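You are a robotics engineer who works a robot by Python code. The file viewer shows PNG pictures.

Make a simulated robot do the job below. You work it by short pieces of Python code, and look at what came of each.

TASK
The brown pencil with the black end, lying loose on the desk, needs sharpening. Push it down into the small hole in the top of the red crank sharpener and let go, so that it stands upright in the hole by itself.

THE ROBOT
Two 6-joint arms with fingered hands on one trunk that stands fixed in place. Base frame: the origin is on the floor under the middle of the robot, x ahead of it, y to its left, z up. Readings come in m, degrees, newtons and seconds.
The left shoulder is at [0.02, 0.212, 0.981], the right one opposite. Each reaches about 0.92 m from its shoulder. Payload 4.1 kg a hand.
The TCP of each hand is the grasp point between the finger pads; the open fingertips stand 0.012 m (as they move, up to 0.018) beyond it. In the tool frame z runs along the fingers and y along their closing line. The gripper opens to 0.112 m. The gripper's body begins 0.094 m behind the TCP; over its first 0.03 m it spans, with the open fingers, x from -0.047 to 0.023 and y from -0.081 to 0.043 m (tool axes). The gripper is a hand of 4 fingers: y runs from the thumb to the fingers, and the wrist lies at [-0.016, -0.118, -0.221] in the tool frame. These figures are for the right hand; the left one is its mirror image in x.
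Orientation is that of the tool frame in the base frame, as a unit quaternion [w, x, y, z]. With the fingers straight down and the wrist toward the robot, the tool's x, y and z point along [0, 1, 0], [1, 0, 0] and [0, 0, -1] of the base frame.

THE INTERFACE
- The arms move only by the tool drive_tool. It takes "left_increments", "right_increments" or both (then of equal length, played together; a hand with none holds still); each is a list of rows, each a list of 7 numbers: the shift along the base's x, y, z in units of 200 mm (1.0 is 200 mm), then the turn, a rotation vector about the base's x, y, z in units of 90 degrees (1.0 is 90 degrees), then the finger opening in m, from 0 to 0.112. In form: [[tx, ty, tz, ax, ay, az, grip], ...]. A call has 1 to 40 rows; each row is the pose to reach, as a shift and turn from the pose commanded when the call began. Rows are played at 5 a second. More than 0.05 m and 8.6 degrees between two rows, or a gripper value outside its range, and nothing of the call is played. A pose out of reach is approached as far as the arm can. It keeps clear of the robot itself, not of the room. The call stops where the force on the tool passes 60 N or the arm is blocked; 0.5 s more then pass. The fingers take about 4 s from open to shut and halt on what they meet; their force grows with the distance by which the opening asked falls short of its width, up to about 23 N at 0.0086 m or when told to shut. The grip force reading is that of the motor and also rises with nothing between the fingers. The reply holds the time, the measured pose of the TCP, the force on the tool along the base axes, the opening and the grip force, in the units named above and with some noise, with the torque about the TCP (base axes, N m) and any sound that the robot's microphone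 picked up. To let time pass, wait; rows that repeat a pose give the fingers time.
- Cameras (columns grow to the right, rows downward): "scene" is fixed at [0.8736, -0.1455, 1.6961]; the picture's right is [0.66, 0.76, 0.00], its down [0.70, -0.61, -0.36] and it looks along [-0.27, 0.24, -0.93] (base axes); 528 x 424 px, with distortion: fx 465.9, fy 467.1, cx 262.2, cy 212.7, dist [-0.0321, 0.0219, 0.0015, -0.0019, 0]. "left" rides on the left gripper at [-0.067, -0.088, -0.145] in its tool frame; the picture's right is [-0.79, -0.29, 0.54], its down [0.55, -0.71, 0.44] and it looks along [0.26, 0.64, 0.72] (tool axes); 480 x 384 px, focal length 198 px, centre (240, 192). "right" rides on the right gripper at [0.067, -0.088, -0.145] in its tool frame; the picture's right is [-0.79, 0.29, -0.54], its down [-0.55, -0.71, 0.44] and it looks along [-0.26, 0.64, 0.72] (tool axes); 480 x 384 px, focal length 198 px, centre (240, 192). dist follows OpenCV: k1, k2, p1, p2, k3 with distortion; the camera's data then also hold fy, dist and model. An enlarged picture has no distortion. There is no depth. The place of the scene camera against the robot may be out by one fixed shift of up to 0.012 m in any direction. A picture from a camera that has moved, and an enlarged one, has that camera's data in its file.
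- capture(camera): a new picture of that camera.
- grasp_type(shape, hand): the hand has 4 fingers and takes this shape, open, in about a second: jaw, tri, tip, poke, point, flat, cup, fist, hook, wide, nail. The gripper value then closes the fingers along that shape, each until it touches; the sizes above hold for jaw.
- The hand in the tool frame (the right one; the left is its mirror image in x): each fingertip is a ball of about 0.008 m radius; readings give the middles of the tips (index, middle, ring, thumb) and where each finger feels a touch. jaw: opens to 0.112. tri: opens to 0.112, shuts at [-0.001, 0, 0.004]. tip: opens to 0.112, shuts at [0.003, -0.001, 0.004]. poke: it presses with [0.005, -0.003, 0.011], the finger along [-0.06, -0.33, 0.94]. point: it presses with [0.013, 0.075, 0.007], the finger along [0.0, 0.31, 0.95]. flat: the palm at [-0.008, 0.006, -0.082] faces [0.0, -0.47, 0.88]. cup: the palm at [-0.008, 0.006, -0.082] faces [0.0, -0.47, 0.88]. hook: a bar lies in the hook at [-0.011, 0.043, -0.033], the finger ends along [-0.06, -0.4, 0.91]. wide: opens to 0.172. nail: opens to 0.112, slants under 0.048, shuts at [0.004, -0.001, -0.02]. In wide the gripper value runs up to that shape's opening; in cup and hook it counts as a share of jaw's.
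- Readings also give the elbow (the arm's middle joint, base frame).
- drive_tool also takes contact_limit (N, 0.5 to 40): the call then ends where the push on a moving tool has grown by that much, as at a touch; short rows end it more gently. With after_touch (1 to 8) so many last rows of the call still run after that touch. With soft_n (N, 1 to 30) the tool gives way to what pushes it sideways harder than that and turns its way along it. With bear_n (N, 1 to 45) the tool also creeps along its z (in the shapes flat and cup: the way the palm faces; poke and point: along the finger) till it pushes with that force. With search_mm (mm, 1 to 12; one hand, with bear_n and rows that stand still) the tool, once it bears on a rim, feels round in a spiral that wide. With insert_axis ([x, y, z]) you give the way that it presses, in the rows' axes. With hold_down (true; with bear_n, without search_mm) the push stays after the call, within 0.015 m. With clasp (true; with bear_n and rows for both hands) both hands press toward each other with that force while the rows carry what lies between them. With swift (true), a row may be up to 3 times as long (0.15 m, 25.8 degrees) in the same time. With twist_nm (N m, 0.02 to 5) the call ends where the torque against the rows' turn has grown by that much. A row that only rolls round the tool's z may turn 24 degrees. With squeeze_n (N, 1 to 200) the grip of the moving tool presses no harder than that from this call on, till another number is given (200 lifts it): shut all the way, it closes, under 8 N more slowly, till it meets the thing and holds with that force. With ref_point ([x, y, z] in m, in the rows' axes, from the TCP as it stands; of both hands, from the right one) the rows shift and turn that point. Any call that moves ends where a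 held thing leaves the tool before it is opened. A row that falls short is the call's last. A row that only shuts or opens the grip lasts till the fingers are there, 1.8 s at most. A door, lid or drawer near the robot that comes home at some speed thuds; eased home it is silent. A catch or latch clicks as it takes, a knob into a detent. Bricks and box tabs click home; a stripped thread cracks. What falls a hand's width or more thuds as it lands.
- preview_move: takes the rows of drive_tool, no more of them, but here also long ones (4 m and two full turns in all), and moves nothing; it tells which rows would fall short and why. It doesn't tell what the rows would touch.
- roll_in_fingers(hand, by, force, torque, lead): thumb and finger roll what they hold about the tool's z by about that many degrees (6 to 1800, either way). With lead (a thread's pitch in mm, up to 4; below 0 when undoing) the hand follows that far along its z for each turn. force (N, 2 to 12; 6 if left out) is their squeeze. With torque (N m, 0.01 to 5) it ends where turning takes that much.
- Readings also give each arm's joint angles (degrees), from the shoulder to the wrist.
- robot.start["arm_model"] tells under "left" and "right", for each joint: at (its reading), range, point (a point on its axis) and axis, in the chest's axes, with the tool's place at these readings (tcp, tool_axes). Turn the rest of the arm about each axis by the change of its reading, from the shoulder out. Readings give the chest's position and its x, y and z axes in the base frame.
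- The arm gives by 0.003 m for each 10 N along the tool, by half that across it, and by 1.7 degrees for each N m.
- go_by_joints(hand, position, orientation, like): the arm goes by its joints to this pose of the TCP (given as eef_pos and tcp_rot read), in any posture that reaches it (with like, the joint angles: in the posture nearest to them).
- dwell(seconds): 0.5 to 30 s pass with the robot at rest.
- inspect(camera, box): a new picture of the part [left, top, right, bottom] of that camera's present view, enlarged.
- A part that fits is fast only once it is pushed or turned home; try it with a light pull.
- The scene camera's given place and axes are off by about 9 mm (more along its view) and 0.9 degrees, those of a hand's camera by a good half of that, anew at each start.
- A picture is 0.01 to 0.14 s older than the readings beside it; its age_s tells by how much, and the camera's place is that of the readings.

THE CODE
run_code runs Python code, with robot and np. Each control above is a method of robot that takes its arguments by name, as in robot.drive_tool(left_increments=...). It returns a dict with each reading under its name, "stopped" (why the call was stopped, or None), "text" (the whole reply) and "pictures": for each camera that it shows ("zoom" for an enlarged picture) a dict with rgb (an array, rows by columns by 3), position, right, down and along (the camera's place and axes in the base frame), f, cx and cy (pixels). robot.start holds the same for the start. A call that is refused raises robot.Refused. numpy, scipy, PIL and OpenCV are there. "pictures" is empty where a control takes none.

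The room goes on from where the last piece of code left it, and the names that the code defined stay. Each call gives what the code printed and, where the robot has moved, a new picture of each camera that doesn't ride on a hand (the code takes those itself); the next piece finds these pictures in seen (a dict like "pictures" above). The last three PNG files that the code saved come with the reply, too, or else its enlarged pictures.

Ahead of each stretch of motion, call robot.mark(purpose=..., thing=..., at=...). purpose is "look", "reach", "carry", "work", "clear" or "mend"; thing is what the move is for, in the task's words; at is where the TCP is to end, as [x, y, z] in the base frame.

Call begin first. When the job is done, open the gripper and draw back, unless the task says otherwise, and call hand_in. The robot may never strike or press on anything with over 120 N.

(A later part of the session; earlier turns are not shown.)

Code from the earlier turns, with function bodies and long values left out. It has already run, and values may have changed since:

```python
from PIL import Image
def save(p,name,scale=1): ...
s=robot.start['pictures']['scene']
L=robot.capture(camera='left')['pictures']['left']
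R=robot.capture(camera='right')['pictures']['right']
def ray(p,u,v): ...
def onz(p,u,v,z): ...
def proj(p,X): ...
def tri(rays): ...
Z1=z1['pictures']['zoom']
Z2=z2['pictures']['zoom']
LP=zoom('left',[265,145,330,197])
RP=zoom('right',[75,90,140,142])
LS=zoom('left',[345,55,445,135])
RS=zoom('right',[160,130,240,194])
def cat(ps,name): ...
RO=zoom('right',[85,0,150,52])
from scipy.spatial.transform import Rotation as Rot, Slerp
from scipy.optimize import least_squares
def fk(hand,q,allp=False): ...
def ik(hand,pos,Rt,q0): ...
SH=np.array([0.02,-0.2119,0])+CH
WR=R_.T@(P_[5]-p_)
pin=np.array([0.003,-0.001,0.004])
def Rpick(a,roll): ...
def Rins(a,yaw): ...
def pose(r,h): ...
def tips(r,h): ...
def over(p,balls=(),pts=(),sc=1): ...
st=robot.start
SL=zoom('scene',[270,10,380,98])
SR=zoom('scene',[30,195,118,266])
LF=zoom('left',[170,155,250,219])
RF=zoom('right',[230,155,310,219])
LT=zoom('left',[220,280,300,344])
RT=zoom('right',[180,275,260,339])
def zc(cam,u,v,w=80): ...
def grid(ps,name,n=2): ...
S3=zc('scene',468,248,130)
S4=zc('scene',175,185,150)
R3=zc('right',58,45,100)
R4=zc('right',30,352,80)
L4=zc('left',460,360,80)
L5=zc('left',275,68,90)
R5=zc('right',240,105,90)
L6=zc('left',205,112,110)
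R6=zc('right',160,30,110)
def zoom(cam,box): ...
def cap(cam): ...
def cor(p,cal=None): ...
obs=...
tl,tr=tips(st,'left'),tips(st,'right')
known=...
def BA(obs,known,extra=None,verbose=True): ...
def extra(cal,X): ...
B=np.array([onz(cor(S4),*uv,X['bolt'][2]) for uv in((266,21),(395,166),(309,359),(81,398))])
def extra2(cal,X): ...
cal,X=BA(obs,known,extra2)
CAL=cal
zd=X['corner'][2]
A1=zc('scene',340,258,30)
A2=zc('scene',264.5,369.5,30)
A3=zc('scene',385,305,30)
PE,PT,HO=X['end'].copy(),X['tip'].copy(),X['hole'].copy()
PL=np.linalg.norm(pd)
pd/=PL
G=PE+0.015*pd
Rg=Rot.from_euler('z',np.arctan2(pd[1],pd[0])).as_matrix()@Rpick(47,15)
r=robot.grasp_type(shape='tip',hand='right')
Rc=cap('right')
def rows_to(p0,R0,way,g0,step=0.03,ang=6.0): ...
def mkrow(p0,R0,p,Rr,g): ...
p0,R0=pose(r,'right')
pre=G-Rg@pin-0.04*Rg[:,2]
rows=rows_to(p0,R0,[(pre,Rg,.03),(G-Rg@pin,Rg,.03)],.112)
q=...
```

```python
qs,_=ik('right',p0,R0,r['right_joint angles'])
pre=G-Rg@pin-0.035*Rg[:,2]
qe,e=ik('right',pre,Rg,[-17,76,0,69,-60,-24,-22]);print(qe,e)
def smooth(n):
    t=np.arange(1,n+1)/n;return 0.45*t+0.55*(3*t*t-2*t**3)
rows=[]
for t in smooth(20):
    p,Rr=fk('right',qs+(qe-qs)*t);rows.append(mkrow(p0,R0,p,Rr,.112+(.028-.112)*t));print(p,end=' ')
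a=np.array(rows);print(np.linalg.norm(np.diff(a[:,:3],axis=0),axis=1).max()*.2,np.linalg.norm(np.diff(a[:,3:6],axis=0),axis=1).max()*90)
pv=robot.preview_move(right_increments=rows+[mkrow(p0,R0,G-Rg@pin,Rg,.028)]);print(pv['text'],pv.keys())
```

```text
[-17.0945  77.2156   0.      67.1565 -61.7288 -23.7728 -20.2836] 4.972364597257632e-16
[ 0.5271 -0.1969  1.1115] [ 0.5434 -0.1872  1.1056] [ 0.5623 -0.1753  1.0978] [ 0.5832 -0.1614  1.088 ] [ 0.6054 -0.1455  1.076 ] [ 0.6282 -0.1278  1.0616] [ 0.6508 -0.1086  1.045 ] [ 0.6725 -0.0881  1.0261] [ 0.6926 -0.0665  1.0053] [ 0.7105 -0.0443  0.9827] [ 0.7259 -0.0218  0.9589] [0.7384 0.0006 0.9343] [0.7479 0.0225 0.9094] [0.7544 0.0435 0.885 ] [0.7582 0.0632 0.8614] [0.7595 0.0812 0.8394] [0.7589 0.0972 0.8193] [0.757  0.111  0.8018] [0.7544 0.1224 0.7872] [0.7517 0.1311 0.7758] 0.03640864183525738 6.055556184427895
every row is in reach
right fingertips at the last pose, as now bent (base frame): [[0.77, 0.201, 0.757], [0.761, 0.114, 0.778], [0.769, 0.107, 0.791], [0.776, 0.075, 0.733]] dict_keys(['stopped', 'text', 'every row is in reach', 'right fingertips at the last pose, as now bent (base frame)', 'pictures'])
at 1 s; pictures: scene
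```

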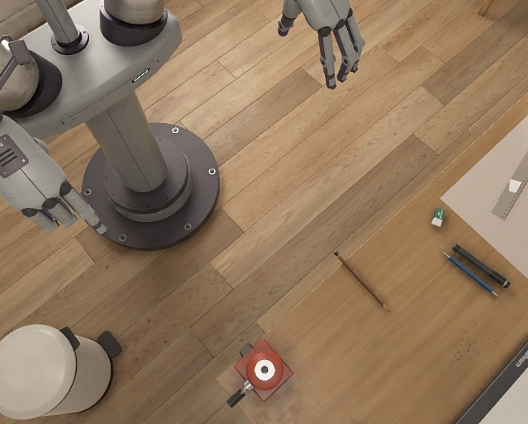

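```python
def brief(r):
    print('stopped',r['stopped'])
    print('\n'.join(l for l in r['text'].split('\n') if not l.startswith(('left','chest'))))
r=robot.drive_tool(right_increments=rows);brief(r)
cp,cR=pre.copy(),Rg.copy()
def look(P,ws=(70,70,90)):
    out=[]
    for cam,w in zip(('scene','left','right'),ws):
        f=cap(cam);u,v=proj(cor(f),P);out.append(zc(cam,u,v,w))
    return out
V1=look((G+pre)/2,(70,60,100));r1=r
grid([over(cor(p),tips(r,'right')[[0,3]],[PE,G,PT]) for p in V1],'a.png',3)
Rc=cap('right');Image.fromarray(over(cor(Rc),tips(r,'right')[[0,3]],[PE,G,PT,HO],sc=2)['rgb']).save('b.png')
```

```text
stopped None
time: 5.4
right_eef_pos: [0.7525, 0.1306, 0.7761]
right_tcp_rot: [0.366, 0.053, 0.922, 0.118]
right_ft_force: [0.1, 0.0, -0.5]
right_torque: [0.01, -0.03, 0.01]
right_grip_width: 0.0256
right_finger_force: 0.1
right_shape: tip
right_fingertips: [[0.0076, 0.0199, 0.005], [-0.0105, -0.0146, -0.0359], [-0.0266, -0.0208, -0.0448], [-0.0003, -0.0219, 0.004]]
right_joint angles: [-17.3, 77.3, 0.0, 67.1, -61.2, -23.6, -20.8]
right_elbow: [0.3748, -0.1245, 1.064]
right joints allow a turn about the tool's z of: [140.0, 0.0]
at 5 s; pictures: scene, a.png, b.png
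```

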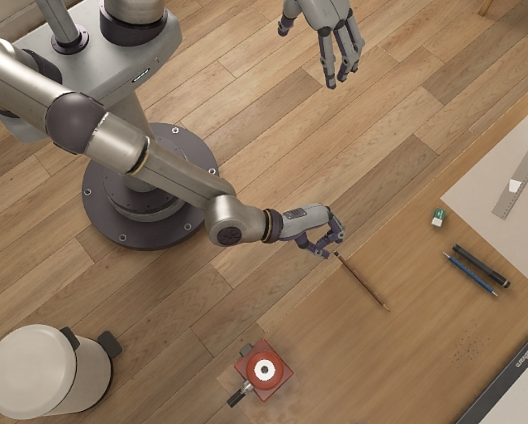

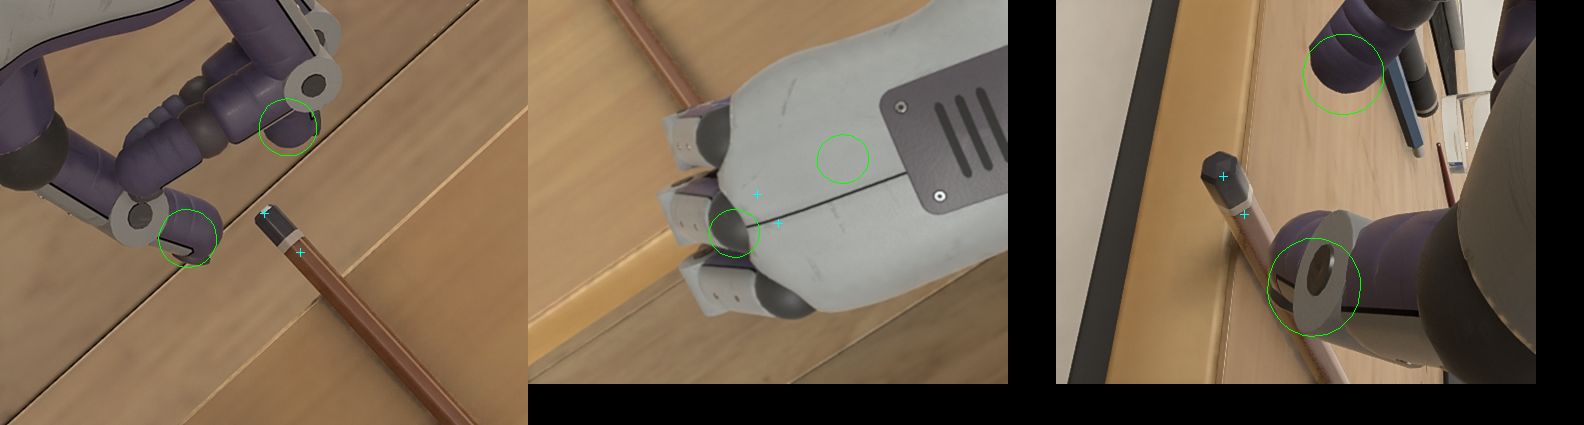

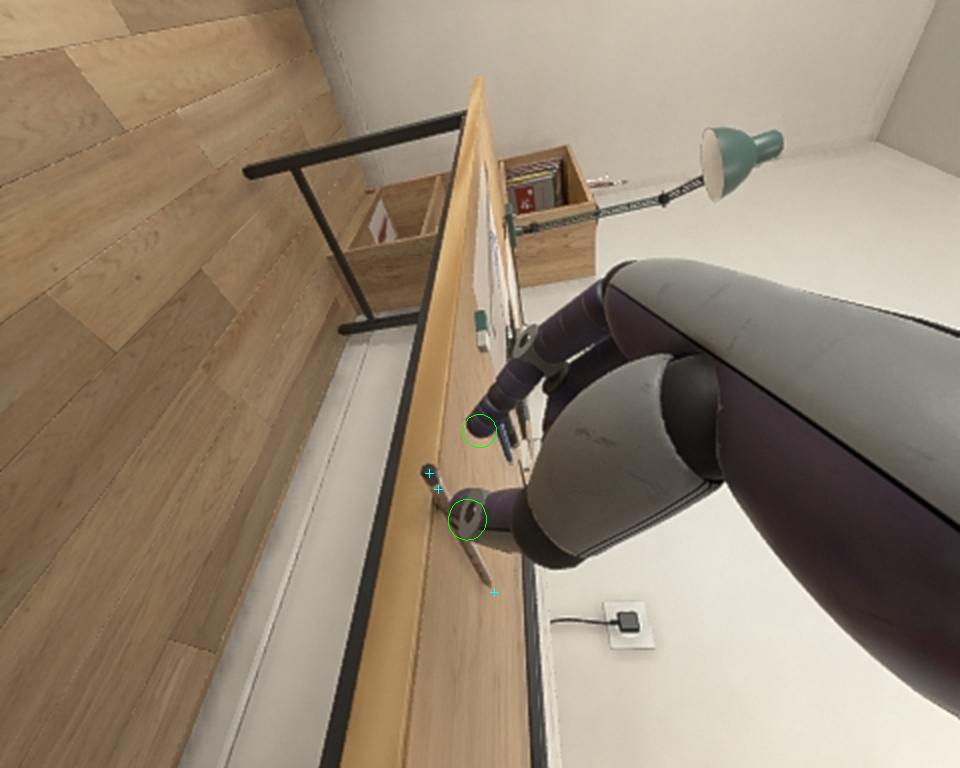

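```python
T=tips(r,'right')
u,v=proj(cor(s),(T[0]+T[3])/2);SA=zc('scene',u,v,44)
u,v=proj(cor(Rc),(T[0]+T[3])/2);RA=zc('right',u,v,96)
u,v=proj(cor(Rc),PT);RB=zc('right',u,v,60)
u,v=proj(cor(Rc),PE);RC_=zc('right',u,v+8,50)
save(SA,'a.png',2);save(RA,'b.png',2);grid([RB,RC_],'c.png')
print(Rc['position'],Rc['right'],Rc['down'],Rc['along'])
```

```text
[0.6022 0.0326 0.8101] [0.2095 0.034  0.9772] [ 0.6932 -0.71   -0.1239] [ 0.6896  0.7034 -0.1723]
at 5 s; pictures: a.png, b.png, c.png
```

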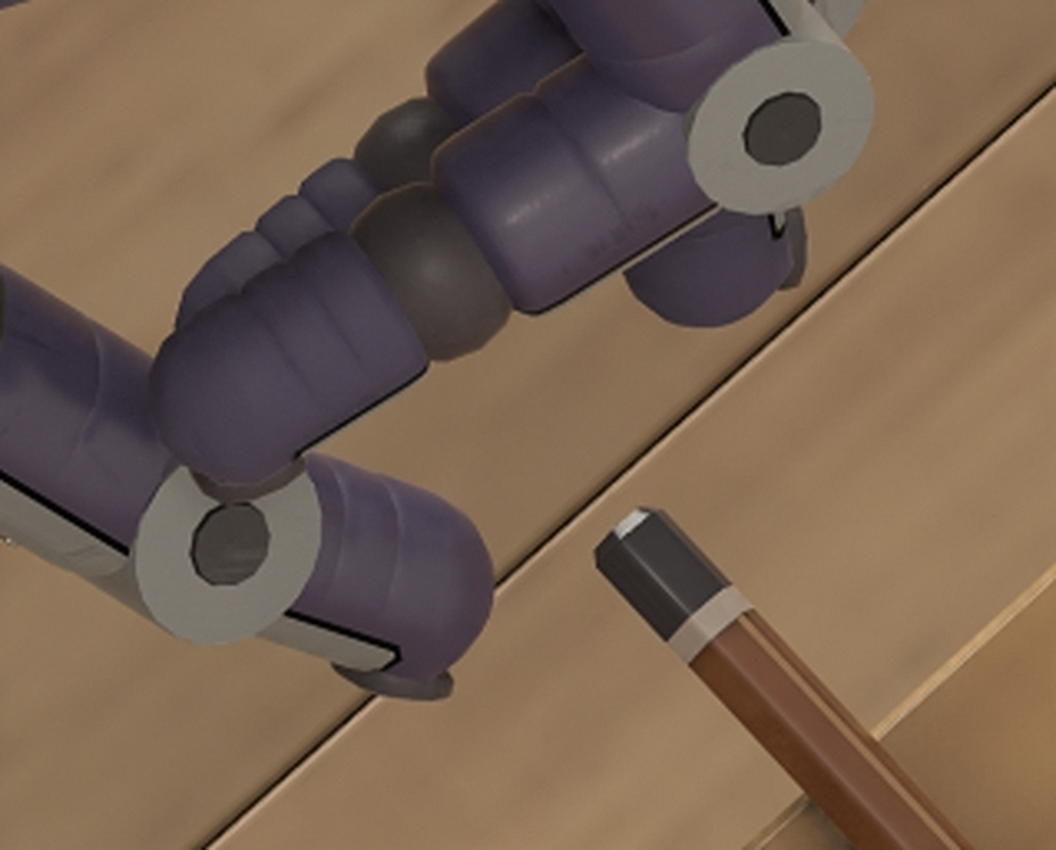

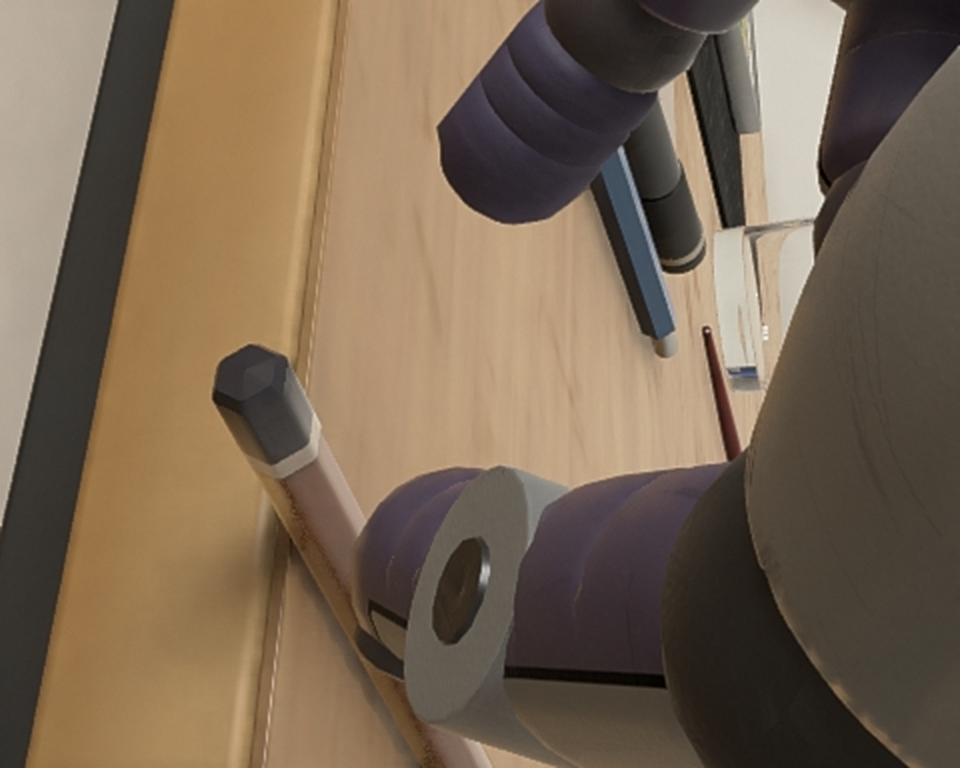

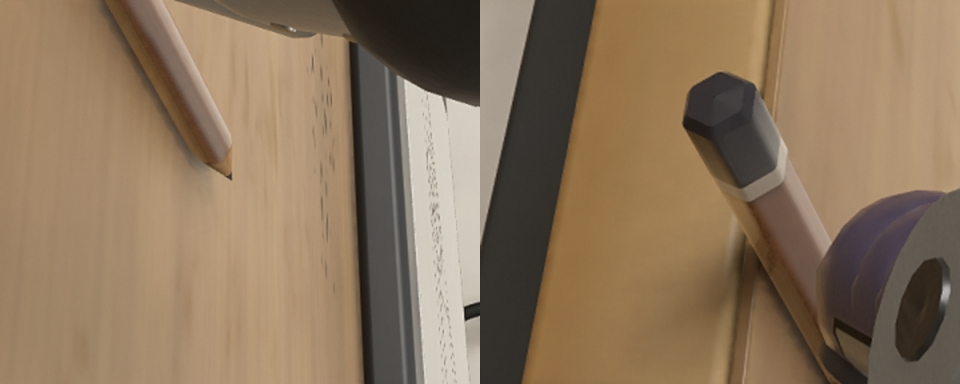

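```python
def T3(*o): return tri([ray(cor(a[0]),a[1],a[2]) for a in o])
print('thumb',T3((SA,201,295),(RA,229,285)),T[3])
print('index',T3((SA,353,122.5),(RA,258,73.5)),T[0])
print('end',T3((SA,308,264),(RC_,236,100)),PE)
print('tip',T3((A3,346,324),(RB,232,180)),PT)
obs2={k:list(v) for k,v in obs.items()}
obs2['end']=[(SA,308,264),(LP,319,309),(RP,85,284),(RC_,236,100)]
obs2['tip'].append((RB,232,180));obs2['blueend'].append((RA,333.5,173.5))
cal2,X2=BA(obs2,known,extra2)
CAL0=CAL;CAL=cal2
print('thumb',T3((SA,201,295),(RA,229,285)),T[3])
print('index',T3((SA,353,122.5),(RA,258,73.5)),T[0])
print('end',T3((SA,308,264),(RC_,236,100)),PE)
print('tip',T3((A3,346,324),(RB,232,180)),PT)
p1,R1=pose(r,'right')
for o in (((SA,201,295),(RA,229,285)),((SA,353,122.5),(RA,258,73.5))): print(R1.T@(T3(*o)[0]-p1))
print(Rot.from_matrix(R1@Rg.T).as_rotvec(degrees=True))
```

```text
thumb (array([0.7544, 0.1137, 0.7685]), [np.float64(0.0008022997889869282), np.float64(0.0008022997889869779)]) [0.7552 0.1101 0.7679]
index (array([0.7493, 0.1543, 0.7733]), [np.float64(0.0010050551997068896), np.float64(0.0010050551997067719)]) [0.7506 0.1521 0.7726]
end (array([0.7597, 0.1389, 0.7448]), [np.float64(0.00069484002935689), np.float64(0.0006948400293568315)]) [0.7612 0.138  0.746 ]
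tip (array([0.9275, 0.1374, 0.7441]), [np.float64(0.00093424603072665), np.float64(0.0009342460307265639)]) [0.9276 0.136  0.7459]
chi2 24.697232780793044 61 max 1.5411102704691404
scene [-0.008   0.0039 -0.017  -0.0047 -0.0084 -0.004 ] [0.0014 0.0017 0.0019 0.0019 0.0014 0.0021]
left [0.0046 0.0029 0.0054 0.0006 0.0033 0.001 ] [0.0017 0.0015 0.0016 0.0021 0.0027 0.0015]
right [-0.0028  0.0024  0.0029  0.0028  0.0003  0.0026] [0.0015 0.001  0.0014 0.0019 0.0021 0.0016]
tip [0.9281 0.1368 0.743 ] [0.0014 0.0012 0.0014]
end [0.7607 0.1386 0.7432] [0.001  0.001  0.0014]
hole [ 0.8479 -0.1358  0.8546] [0.0013 0.0011 0.0016]
corner [ 0.7946 -0.2147  0.7388] [0.0014 0.0011 0.0016]
bluetip [0.9124 0.3159 0.7428] [0.0015 0.0016 0.0021]
blueend [1.0525 0.3319 0.7439] [0.0016 0.0018 0.0016]
ruler [0.9557 0.4785 0.7401] [0.0017 0.0023 0.0025]
bolt [ 0.2446 -0.0013  0.0519] [0.001  0.0007 0.0054]
pap1 [1.3979 0.011  0.7551] [0.0054 0.0023 0.0025]
pap2 [1.1821 0.0069 0.7552] [0.004  0.0018 0.0025]
pap3 [1.3946 0.3118 0.7551] [0.0057 0.0029 0.0026]
pap4 [1.178  0.3068 0.7551] [0.0041 0.0025 0.0026]
brush [1.3352 0.3904 0.7439] [0.0084 0.0045 0.0047]
far [ 1.5407 -0.2004  0.7386] [0.0058 0.0028 0.0018]
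floor [0.2466 0.1515 0.0001] [0.0021 0.0012 0.001 ]
thumb (array([0.755 , 0.1131, 0.7671]), [np.float64(7.339151194294164e-05), np.float64(7.339151194289113e-05)]) [0.7552 0.1101 0.7679]
index (array([0.75  , 0.1539, 0.7719]), [np.float64(0.00016167228223503414), np.float64(0.00016167228223505715)]) [0.7506 0.1521 0.7726]
end (array([0.7604, 0.1384, 0.7434]), [np.float64(0.00016495727809054658), np.float64(0.00016495727809074498)]) [0.7612 0.138  0.746 ]
tip (array([0.9282, 0.1368, 0.7429]), [np.float64(0.00013001966474764795), np.float64(0.00013001966474772826)]) [0.9276 0.136  0.7459]
[ 0.0009 -0.0192  0.0049]
[0.0089 0.0215 0.0055]
[-0.1584 -0.2058 -0.0312]
at 5 s; pictures: none, as the robot has not moved
```

```python
PE,PT,HO=np.array([0.7604,0.1384,0.7433]),np.array([0.9282,0.1368,0.7431]),X2['hole'].copy()
pd=PT-PE;pd[2]=0;PL=np.linalg.norm(pd);pd/=PL
pin=np.array([0.0045,0.0012,0.0042])
nt=np.array([0.0075,0.0225,0.0008]);nt/=np.linalg.norm(nt);wt=(pin-WR)/np.linalg.norm(pin-WR)
def ptool(a):
    a=np.radians(a);p=np.array([-np.sin(a),0,np.cos(a)]);p[1]=-(nt@p)/nt[1];return p/np.linalg.norm(p)
def frame(p,n):
    n=n-p*(n@p);n=n/np.linalg.norm(n);return np.c_[p,n,np.cross(p,n)]
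def Rp(a,roll):
    n=Rot.from_rotvec(pd*np.radians(roll)).apply(np.cross([0,0,1],pd));return frame(pd,n)@frame(ptool(a),nt).T
def Ri(pt,yaw):
    y=np.radians(yaw);return frame(np.array([0,0,-1.]),np.array([np.cos(y),np.sin(y),0]))@frame(pt,wt).T
G=PE+0.0155*pd
for a in (52,55,58,61,64):
    pt=ptool(a)
    print(a,pt,round(np.degrees(np.arccos(pt@wt)),1),np.array([np.linalg.norm(G+Rp(a,ro)@(WR-pin)-SH) for ro in (0,10,20,30)]),np.linalg.norm(HO+[0,0,.162]+Ri(pt,5)@(WR-pin)-SH))
Rg2=Rp(58,27);print(Rg2,Rot.from_matrix(Rg2@Rg.T).as_rotvec(degrees=True))
qg,e=ik('right',G-Rg2@pin,Rg2,r['right_joint angles']);print(qg,e)
for yaw in (-10,5,20):
  for seed in ([-15,60,0,50,-72,40,128],[-15,60,0,50,108,-40,-52]):
    Rr=Ri(ptool(58),yaw);print(yaw,ik('right',HO+[0,0,.162]-Rr@pin,Rr,seed))
print(Ri(ptool(58),5))
print((np.array(r['right_fingertips'])-pin)@Rg2.T+G)
```

```text
52 [-0.7661  0.2341  0.5986] 55.0 [0.6514 0.6456 0.644  0.6465] 0.6476280319642286
55 [-0.7942  0.245   0.5561] 57.4 [0.6589 0.6525 0.6503 0.6524] 0.6394731827578173
58 [-0.82    0.2551  0.5124] 59.8 [0.6669 0.6599 0.6572 0.6589] 0.6316243828320706
61 [-0.8435  0.2645  0.4675] 62.2 [0.6752 0.6678 0.6647 0.666 ] 0.624135025649131
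64 [-0.8646  0.2732  0.4217] 64.7 [0.684  0.6761 0.6726 0.6735] 0.6170536985025125
[[-0.8152  0.2623  0.5164]
 [ 0.506   0.7563  0.4147]
 [-0.2817  0.5994 -0.7493]] [24.702  16.2455 -8.1786]
[-10.7842  90.1885   0.      47.276  -72.483  -34.401   17.5808] 2.9437556954600914e-16
-10 (array([-15.7491,  58.8624,   0.    ,  59.3831, -82.6847,  42.0488,
       166.9905]), np.float64(2.853197131768337e-16))
-10 (array([-11.8289,  63.6612,   0.    ,  26.7761, 124.181 , -48.6227,
       -51.8349]), np.float64(7.78975170174832e-12))
5 (array([-11.1056,  54.4746,   0.    ,  64.8154, -81.228 ,  25.7208,
       155.6946]), np.float64(4.3354894357911256e-14))
5 (array([ -5.7652,  58.3455,   0.    ,  36.9006, 139.9286, -33.6672,
       -72.7457]), np.float64(1.4005241659278824e-13))
20 (array([ -9.8589,  56.6144,   0.    ,  51.997 , -36.1778,  21.0378,
       101.3472]), np.float64(4.896172378707869e-13))
20 (array([  -0.7975,   57.4868,    0.    ,   40.5694,  164.    ,  -26.7842,
       -103.939 ]), np.float64(0.011859137156277478))
[[ 0.5685  0.4667  0.6775]
 [ 0.0663 -0.8468  0.5277]
 [ 0.82   -0.2551 -0.5124]]
[[0.7787 0.1543 0.753 ]
 [0.7633 0.1021 0.7681]
 [0.7702 0.0856 0.7756]
 [0.7736 0.1183 0.731 ]]
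at 5 s; pictures: none, as the robot has not moved
```

```python
print('edge',onz(cor(SA),437,366,0.7395),onz(cor(SA),527,285,0.7395))
G=PE+0.0145*pd;Rg2=Rp(54.5,25);pt0=ptool(54.5)
c0=cp+cR@pin;dr=Rot.from_matrix(Rg2@cR.T).as_rotvec()
rows=[]
for t,tr_ in zip((.12,.3,.5,.7,.88,1),(.2,.45,.7,.9,1,1)):
    Rr=Rot.from_rotvec(dr*tr_).as_matrix()@cR;c=c0+(G-c0)*t
    rows.append(mkrow(cp,cR,c-Rr@pin,Rr,.028))
    print((np.array([[0.0089,0.0215,0.0055],[0.0009,-0.0192,0.0049]])-pin)@Rr.T+c)
pv=robot.preview_move(right_increments=rows);print(pv['text'])
if 'every row is in reach' in pv['text']:
    off=p1-cp;print('off',off)
    rows=[list(np.array(w)-np.r_[off/0.2*(i+1)/6,0,0,0,0]) for i,w in enumerate(rows)]
    robot.mark(purpose='reach',thing='brown pencil with the black end',at=[float(v) for v in G-Rg2@pin])
    r=robot.drive_tool(right_increments=rows,contact_limit=5);brief(r)
    cp,cR=G-Rg2@pin-off,Rg2.copy();print(G-Rg2@pin)
    V2=look(G,(44,60,80));r2=r
    save(V2[0],'a.png',2);save(V2[2],'b.png',2)
    grid([over(cor(p),tips(r,'right')[[0,3]],[PE,G,PT]) for p in V2],'c.png',3)
```

```text
edge [0.7887 0.1442 0.7395] [0.7884 0.167  0.7395]
[[0.7529 0.155  0.7701]
 [0.7562 0.1144 0.7618]]
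[[0.7582 0.1553 0.7674]
 [0.7593 0.1158 0.7549]]
[[0.764  0.1556 0.764 ]
 [0.7628 0.1175 0.7476]]
[[0.7697 0.1558 0.7601]
 [0.7665 0.1192 0.7408]]
[[0.7744 0.1561 0.756 ]
 [0.7702 0.1204 0.7353]]
[[0.7773 0.1567 0.7527]
 [0.773  0.1209 0.7321]]
every row is in reach
right fingertips at the last pose, as now bent (base frame): [[0.777, 0.154, 0.752], [0.761, 0.102, 0.768], [0.766, 0.086, 0.777], [0.772, 0.117, 0.731]]
off [ 0.0008 -0.0005  0.0003]
stopped None
time: 7.3
right_eef_pos: [0.7757, 0.133, 0.7465]
right_tcp_rot: [0.251, 0.212, 0.907, 0.264]
right_ft_force: [-0.5, 0.9, 0.8]
right_torque: [0.01, 0.0, 0.01]
right_grip_width: 0.0275
right_finger_force: 0.1
right_shape: tip
right_fingertips: [[0.0085, 0.021, 0.0053], [-0.0105, -0.0146, -0.0359], [-0.0275, -0.0228, -0.0445], [-0.0002, -0.0223, 0.0032]]
right_joint angles: [-12.6, 87.8, 0.0, 53.2, -61.7, -33.6, 4.5]
right_elbow: [0.3828, -0.1285, 0.9878]
right joints allow a turn about the tool's z of: [110.0, -10.0]
[0.7757 0.1334 0.7472]
at 7 s; pictures: scene, a.png, b.png, c.png
```

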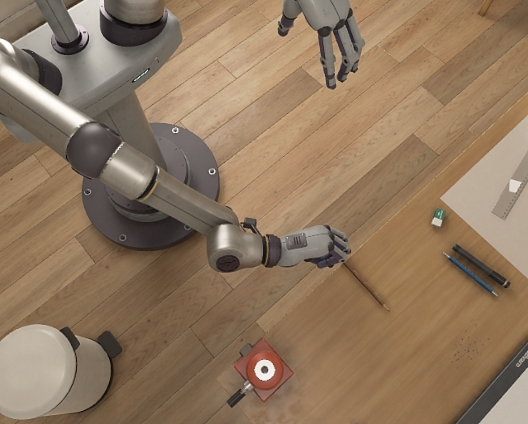

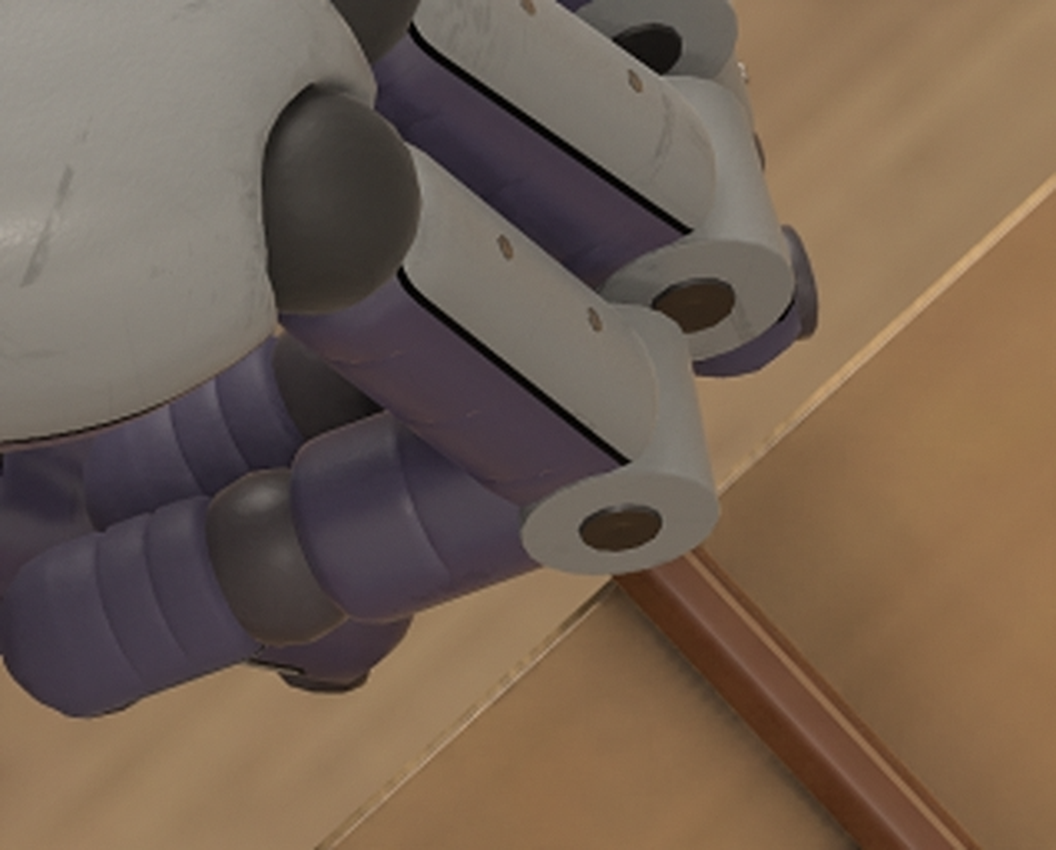

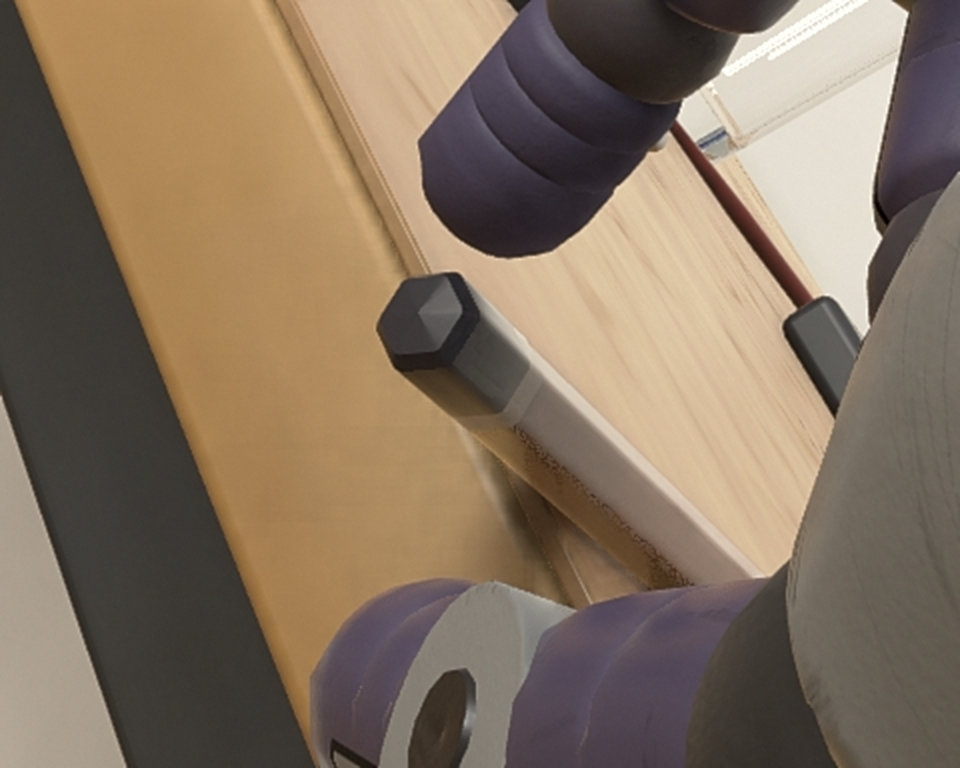

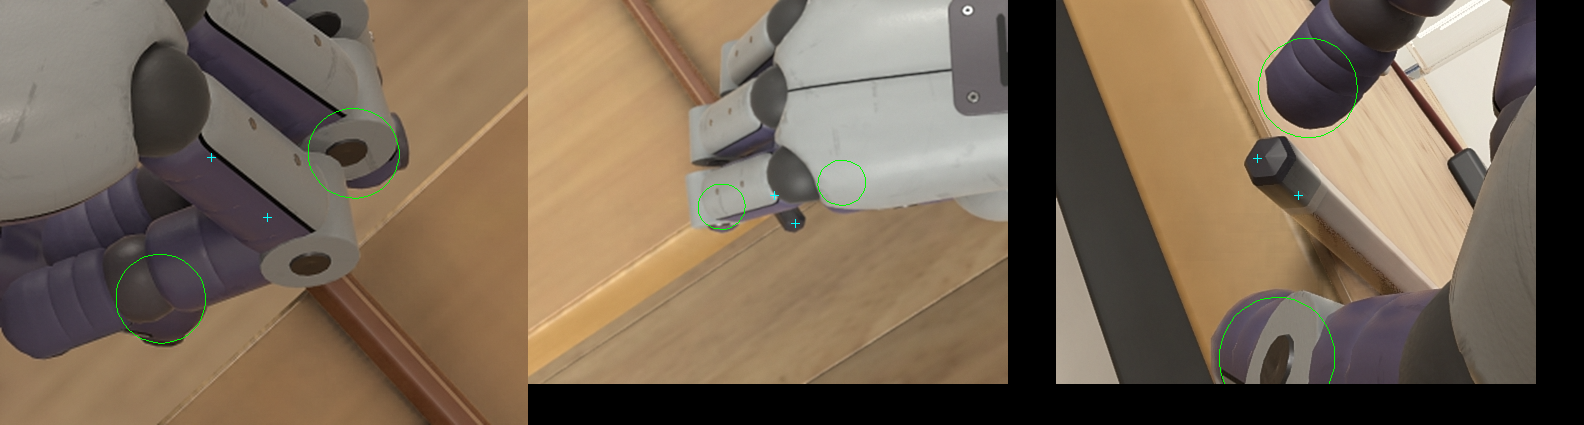

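```python
d=np.array([0,0.0014,0.0021])
robot.mark(purpose='reach',thing='brown pencil with the black end',at=[float(v) for v in np.array(r['right_eef_pos'])+d])
rows=[mkrow(cp,cR,cp+d,cR,g) for g in (.022,.016,0,0)]
r=robot.drive_tool(right_increments=rows,squeeze_n=7.5);brief(r);cp=cp+d
V3=look(G+0.06*pd,(100,70,130));r3=r
save(V3[2],'b.png',2)
grid([over(cor(p),tips(r,'right')[[0,3]],[PE,G,PT]) for p in V3],'c.png',3)
```

```text
stopped None
time: 10.0
right_eef_pos: [0.7751, 0.1342, 0.7487]
right_tcp_rot: [0.251, 0.213, 0.907, 0.264]
right_ft_force: [0.4, 1.2, 0.3]
right_mean force: [0.06, -0.03, -0.1]
right_torque: [-0.02, -0.01, 0.0]
right_grip_width: 0.0024
right_finger_force: 7.3
right_shape: tip
right_fingertips: [[0.0058, 0.0061, 0.0042], [-0.011, -0.0157, -0.0398], [-0.0269, -0.0242, -0.0581], [-0.0002, -0.0118, 0.0032]]
right_touch: [[0.0049, 0.0005, 0.0035], -, -, [0.0017, -0.006, 0.0039]]
right_joint angles: [-12.8, 87.6, 0.0, 53.3, -61.4, -33.5, 4.4]
right_elbow: [0.3833, -0.1264, 0.9913]
right joints allow a turn about the tool's z of: [110.0, -10.0]
at 10 s; pictures: scene, b.png, c.png
```

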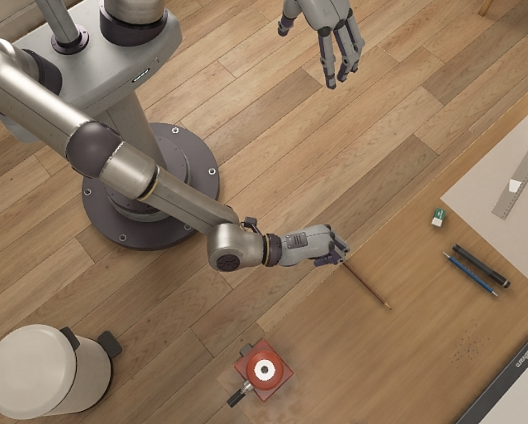

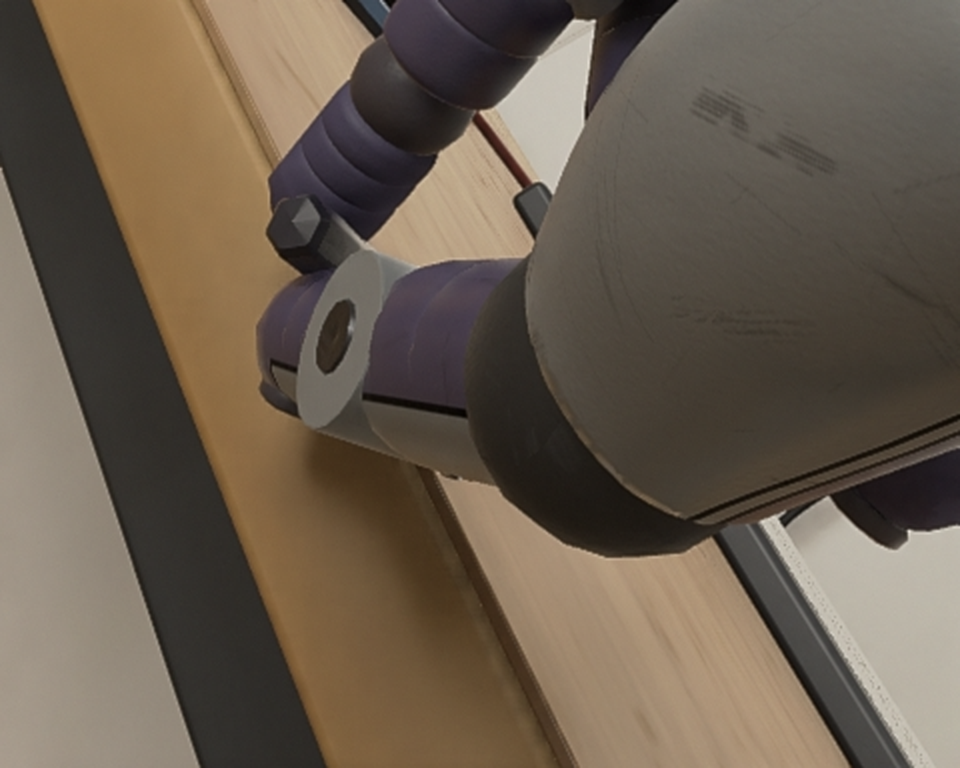

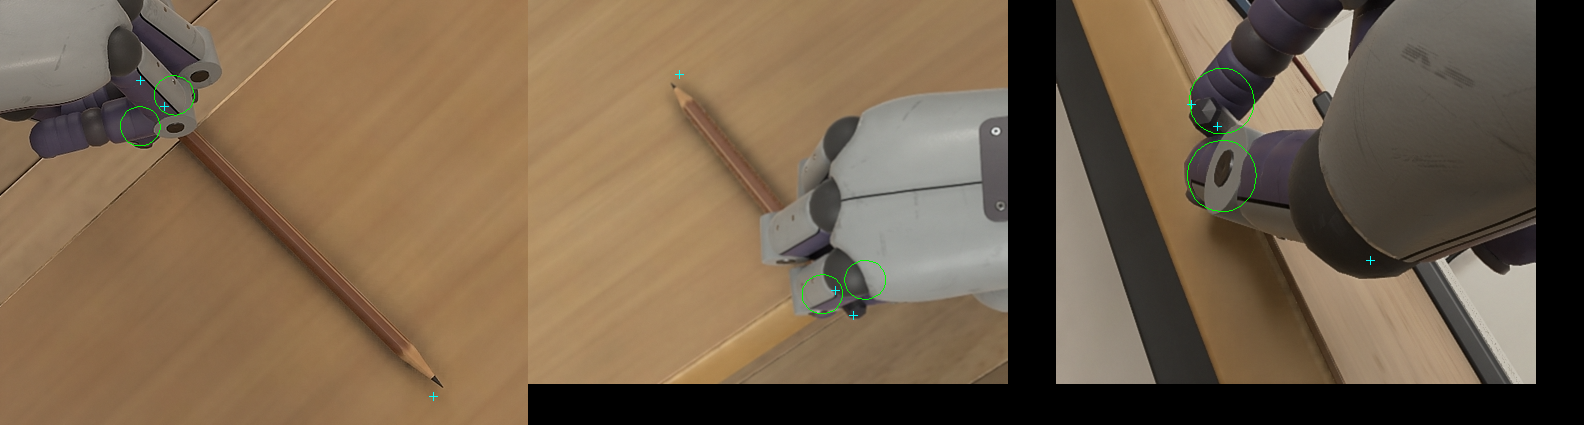

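```python
p3,R3_=pose(r,'right')
tipw,e=T3((V3[0],444,388),(V3[1],671-528,82));print(tipw,e)
pin=np.array([0.0033,-0.002,0.0037])
tipt=R3_.T@(tipw-p3);pt=(tipt-pin)/np.linalg.norm(tipt-pin);wt=(pin-WR)/np.linalg.norm(pin-WR)
print(tipt,pt,np.linalg.norm(tipt-pin),np.degrees(np.arccos(pt@wt)))
lift=np.array([0.004,0,0.045])
qa,e=ik('right',cp+lift,cR,r['right_joint angles']);print(qa,e)
for yaw in (5,10,15,20):
    Rr=Ri(pt,yaw);print(yaw,ik('right',HO+[0,0,.02]-Rr@tipt,Rr,[-10,56,0,60,-60,22,130]),ik('right',HO+[0,0,-.05]-Rr@tipt,Rr,[-10,56,0,60,-60,22,130])[0])
Rr=Ri(pt,12);qb,_=ik('right',HO+[0,0,.02]-Rr@tipt,Rr,[-10,56,0,60,-60,22,130])
rows=[mkrow(cp,cR,cp+lift,cR,0)]
for t in smooth(24):
    p,Rr=fk('right',qa+(qb-qa)*t);rows.append(mkrow(cp,cR,p,Rr,0));print(p,p+Rr@tipt,Rr@pt)
print(robot.preview_move(right_increments=rows)['text'])
```

```text
[0.9285 0.1423 0.7421] [np.float64(0.00017425253699456504), np.float64(0.0001742525369945878)]
[-0.1137  0.0413  0.0949] [-0.7573  0.2801  0.59  ] 0.15454598578053522 53.725100307193564
[-13.9706  82.7717   0.      55.9244 -63.2275 -31.8837   7.5252] 1.1981976732907873e-12
5 (array([-14.5499,  60.2232,   0.    ,  44.2276, -52.4371,  38.9641,
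       124.3535]), np.float64(3.79977681132597e-12)) [-10.7627  59.7094   0.      59.9288 -71.6367  28.5747 145.5626]
10 (array([-13.6288,  60.6057,   0.    ,  41.1034, -44.4461,  37.7138,
       113.077 ]), np.float64(2.411945780150979e-16)) [ -9.9043  59.5824   0.      58.4985 -64.3816  25.1259 134.7365]
15 (array([-12.7534,  62.542 ,   0.    ,  33.9621, -34.065 ,  39.5233,
        99.184 ]), np.float64(1.412205236973094e-15)) [ -9.4649  60.3213   0.      54.3937 -51.4096  23.7928 118.2785]
20 (array([-11.77  ,  66.9581,   0.    ,  21.    , -23.2591,  45.6039,
        84.6981]), np.float64(0.0015060962227579503)) [ -9.1039  62.2101   0.      46.5975 -34.2501  26.1348  97.6058]
[0.7836 0.1297 0.7979] [0.9369 0.1335 0.7868] [ 0.9991  0.0142 -0.0397]
[0.7891 0.1225 0.8029] [0.9419 0.1204 0.786 ] [ 0.9966 -0.0246 -0.0778]
[0.7953 0.1139 0.8091] [0.9469 0.1051 0.7853] [ 0.9899 -0.0698 -0.1227]
[0.8019 0.1042 0.8163] [0.9515 0.0878 0.7847] [ 0.9774 -0.12   -0.1737]
[0.8088 0.0934 0.8245] [0.9552 0.0689 0.7845] [ 0.9576 -0.1733 -0.23  ]
[0.8157 0.0815 0.8338] [0.9576 0.049  0.7846] [ 0.9293 -0.2276 -0.2907]
[0.8224 0.0689 0.8441] [0.9585 0.0285 0.7851] [ 0.8919 -0.2805 -0.3547]
[0.8287 0.0556 0.8552] [0.9577 0.008  0.7862] [ 0.845  -0.3294 -0.4211]
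[0.8346 0.0417 0.8671] [ 0.955  -0.0121  0.788 ] [ 0.7893 -0.3718 -0.4886]
[0.8399 0.0275 0.8796] [ 0.9506 -0.0312  0.7904] [ 0.7257 -0.4053 -0.5559]
[0.8446 0.0129 0.8925] [ 0.9446 -0.049   0.7935] [ 0.6557 -0.4282 -0.6217]
[ 0.8484 -0.0018  0.9058] [ 0.9373 -0.065   0.7974] [ 0.5815 -0.4391 -0.6848]
[ 0.8515 -0.0165  0.9192] [ 0.9289 -0.0792  0.8021] [ 0.5054 -0.4375 -0.7437]
[ 0.8538 -0.031   0.9325] [ 0.9199 -0.0914  0.8075] [ 0.4297 -0.4235 -0.7974]
[ 0.8553 -0.0453  0.9456] [ 0.9105 -0.1017  0.8136] [ 0.3567 -0.3981 -0.8451]
[ 0.856  -0.0593  0.9582] [ 0.901  -0.1101  0.8203] [ 0.2885 -0.3628 -0.886 ]
[ 0.856  -0.0727  0.9703] [ 0.8919 -0.1169  0.8275] [ 0.2265 -0.3198 -0.92  ]
[ 0.8553 -0.0854  0.9816] [ 0.8832 -0.1222  0.8349] [ 0.1718 -0.2713 -0.947 ]
[ 0.8541 -0.0973  0.9921] [ 0.8751 -0.1263  0.8425] [ 0.125  -0.22   -0.9674]
[ 0.8525 -0.1083  1.0016] [ 0.8679 -0.1294  0.8501] [ 0.0863 -0.1683 -0.9819]
[ 0.8506 -0.1182  1.01  ] [ 0.8615 -0.1318  0.8573] [ 0.0551 -0.1186 -0.9914]
[ 0.8486 -0.1269  1.0173] [ 0.856  -0.1335  0.8639] [ 0.0309 -0.0728 -0.9968]
[ 0.8466 -0.1342  1.0234] [ 0.8515 -0.1348  0.8697] [ 0.0128 -0.0328 -0.9993]
[ 0.8448 -0.1401  1.0282] [ 0.8479 -0.1358  0.8746] [-0. -0. -1.]
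every row is in reach
right fingertips at the last pose, as now bent (base frame): [[0.854, -0.142, 1.029], [0.807, -0.153, 1.048], [0.782, -0.16, 1.049], [0.84, -0.13, 1.03]]
at 10 s; pictures: scene
```

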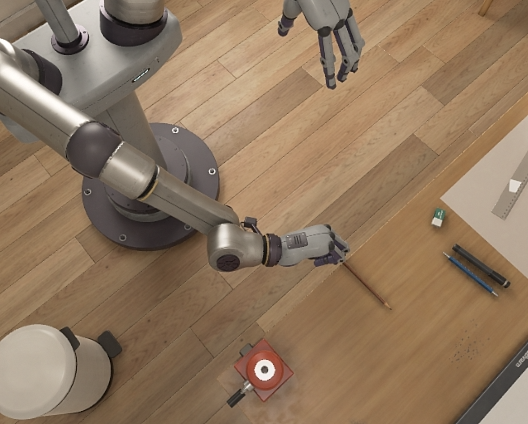

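```python
robot.mark(purpose='carry',thing='brown pencil with the black end',at=[0.845,-0.14,1.028])
lift=np.array([0.008,0,0.05])
rows=[mkrow(cp,cR,cp+np.array(d),cR,0) for d in ([0,0,.005],[0,0,.013],[.001,0,.024],[.004,0,.038],lift)]
r=robot.drive_tool(right_increments=rows);brief(r);cp=cp+lift
p4,R4_=pose(r,'right');r4=r
V4=look(p4+R4_@(pin+0.07*pt),(110,80,130))
grid([over(cor(p),[],[p4+R4_@tipt,p4+R4_@(pin-0.0135*pt)]) for p in V4],'c.png',3)
```

```text
stopped None
time: 11.5
right_eef_pos: [0.7833, 0.1344, 0.7991]
right_tcp_rot: [0.251, 0.213, 0.907, 0.264]
right_ft_force: [-0.8, 0.0, -0.7]
right_torque: [0.01, 0.0, 0.03]
right_grip_width: 0.0023
right_finger_force: 7.6
right_shape: tip
right_fingertips: [[0.0058, 0.0061, 0.0042], [-0.0111, -0.0195, -0.0502], [-0.0269, -0.0236, -0.0631], [-0.0002, -0.0118, 0.0032]]
right_touch: [[0.0045, 0.001, 0.0041], -, -, [0.002, -0.0065, 0.0037]]
right_joint angles: [-13.9, 82.9, 0.0, 54.6, -65.0, -31.2, 9.6]
right_elbow: [0.3829, -0.1317, 1.0223]
right joints allow a turn about the tool's z of: [110.0, -10.0]
at 11 s; pictures: scene, c.png
```

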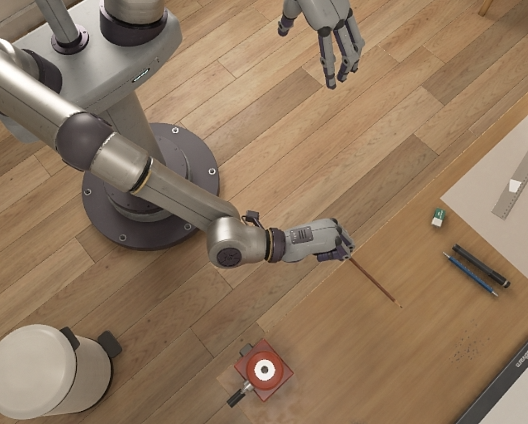

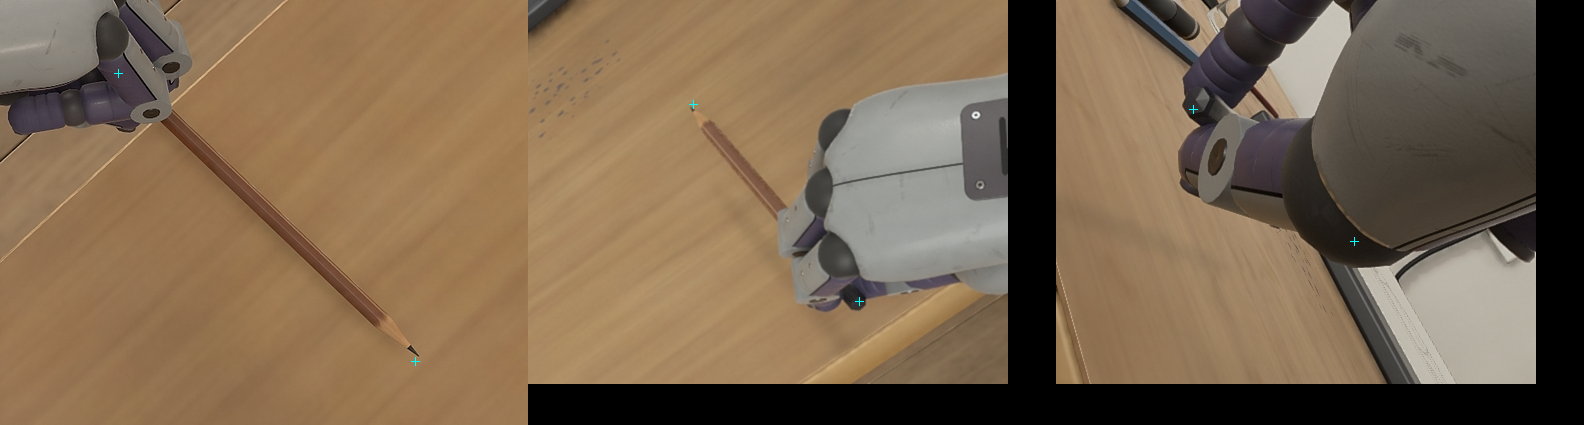

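```python
tipw,e=T3((V4[0],419,356),(V4[1],691-528,107));print(tipw,e)
tipt=R4_.T@(tipw-p4);pt=(tipt-pin)/np.linalg.norm(tipt-pin)
print(tipt,pt,np.linalg.norm(tipt-pin),np.degrees(np.arccos(pt@wt)))
qa,e=ik('right',cp,cR,r['right_joint angles'])
Rb=Ri(pt,8);qb,e=ik('right',HO+[0,0,.018]-Rb@tipt,Rb,[-10,56,0,60,-60,22,130]);print(qb,e)
def qpath(t):
    b=np.sin(np.pi*t**1.3)
    return qa+(qb-qa)*t+b*np.array([-1.5,-9.0,0,-3,0,0,0])
rows=[]
for t in smooth(24)*0.84:
    p,Rr=fk('right',qpath(t));rows.append(mkrow(cp,cR,p,Rr,0));print(round(t,2),p,p+Rr@tipt,Rr@pt)
for t in (.9,.95,1):
    p,Rr=fk('right',qpath(t));print(round(t,2),p,p+Rr@tipt,Rr@pt)
def chk(rows):
    a=np.vstack([np.zeros(7),rows]);Rs=Rot.from_rotvec(a[:,3:6]*np.pi/2)
    print('max step',np.linalg.norm(np.diff(a[:,:3],axis=0),axis=1).max()*.2,np.degrees((Rs[1:]*Rs[:-1].inv()).magnitude()).max(),np.linalg.norm(np.diff(a[:,3:6],axis=0),axis=1).max()*90)
    t=robot.preview_move(right_increments=rows)['text'];print(t);return 'every row is in reach' in t
chk(rows)
```

```text
[0.9357 0.1447 0.7931] [np.float64(0.0003794278975508404), np.float64(0.000379427897550898)]
[-0.112   0.0431  0.0947] [-0.7505  0.2933  0.5922] 0.15365526496121729 53.113583555690894
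[-14.0558  61.0932   0.      40.9625 -46.4604  39.2667 116.9878] 2.864636392381866e-16
0.02 [0.7873 0.1305 0.8046] [0.9398 0.1372 0.7952] [ 0.999   0.0331 -0.029 ]
0.04 [0.7931 0.1242 0.8134] [0.9453 0.1258 0.7998] [ 0.9984 -0.0009 -0.0565]
0.07 [0.7999 0.1166 0.8251] [0.9516 0.1122 0.8068] [ 0.9953 -0.0409 -0.0876]
0.1 [0.8076 0.1076 0.8396] [0.9582 0.0965 0.8162] [ 0.9888 -0.0857 -0.1218]
0.13 [0.8157 0.0974 0.857 ] [0.9646 0.0791 0.8279] [ 0.9781 -0.134  -0.159 ]
0.17 [0.8239 0.0861 0.877 ] [0.9704 0.0604 0.8419] [ 0.9625 -0.184  -0.199 ]
0.21 [0.8318 0.0737 0.8993] [0.9752 0.0406 0.8578] [ 0.9417 -0.2339 -0.2418]
0.25 [0.8392 0.0604 0.9233] [0.9786 0.0203 0.875 ] [ 0.9154 -0.2815 -0.2876]
0.29 [0.8457 0.0463 0.9485] [ 0.9803 -0.0002  0.8929] [ 0.8839 -0.3249 -0.3363]
0.33 [0.8511 0.0317 0.974 ] [ 0.9802 -0.0202  0.9108] [ 0.8475 -0.3622 -0.3879]
0.38 [0.8552 0.0167 0.999 ] [ 0.9783 -0.0394  0.9277] [ 0.8069 -0.3917 -0.442 ]
0.42 [0.8581 0.0017 1.0226] [ 0.9746 -0.0572  0.9431] [ 0.7628 -0.4123 -0.498 ]
0.46 [ 0.8599 -0.013   1.0439] [ 0.9694 -0.0735  0.956 ] [ 0.7159 -0.4234 -0.555 ]
0.51 [ 0.8607 -0.0272  1.0623] [ 0.9629 -0.0877  0.966 ] [ 0.667  -0.4252 -0.6118]
0.55 [ 0.8609 -0.0407  1.0772] [ 0.9556 -0.0999  0.9728] [ 0.6165 -0.4181 -0.6671]
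0.59 [ 0.8605 -0.0532  1.0883] [ 0.9476 -0.11    0.9763] [ 0.5653 -0.4032 -0.7196]
0.63 [ 0.8599 -0.0645  1.0957] [ 0.9394 -0.118   0.9766] [ 0.5139 -0.3821 -0.768 ]
0.67 [ 0.8592 -0.0747  1.0996] [ 0.9311 -0.1242  0.9741] [ 0.4632 -0.3563 -0.8114]
0.71 [ 0.8584 -0.0837  1.1004] [ 0.923  -0.1288  0.9694] [ 0.4139 -0.3277 -0.8492]
0.74 [ 0.8576 -0.0914  1.0988] [ 0.9153 -0.132   0.9631] [ 0.3672 -0.2979 -0.8811]
0.77 [ 0.8568 -0.0981  1.0953] [ 0.9081 -0.1342  0.9559] [ 0.324  -0.2685 -0.9071]
0.8 [ 0.856  -0.1036  1.0909] [ 0.9016 -0.1356  0.9485] [ 0.2854 -0.241  -0.9276]
0.82 [ 0.8553 -0.1081  1.0861] [ 0.8959 -0.1364  0.9415] [ 0.2523 -0.2165 -0.9431]
0.84 [ 0.8546 -0.1116  1.0817] [ 0.8913 -0.1368  0.9354] [ 0.2256 -0.1962 -0.9542]
0.9 [ 0.8519 -0.1226  1.0635] [ 0.8755 -0.1373  0.9131] [ 0.1374 -0.1255 -0.9825]
0.95 [ 0.8487 -0.1313  1.0452] [ 0.8619 -0.1367  0.893 ] [ 0.0663 -0.0636 -0.9957]
1 [ 0.8445 -0.1398  1.0253] [ 0.8479 -0.1358  0.8726] [-0. -0. -1.]
max step 0.02989987004044885 6.161457646126513 6.1717546219271355
every row is in reach
right fingertips at the last pose, as now bent (base frame): [[0.863, -0.112, 1.084], [0.808, -0.133, 1.104], [0.791, -0.143, 1.098], [0.848, -0.102, 1.08]]
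at 11 s; pictures: scene
```

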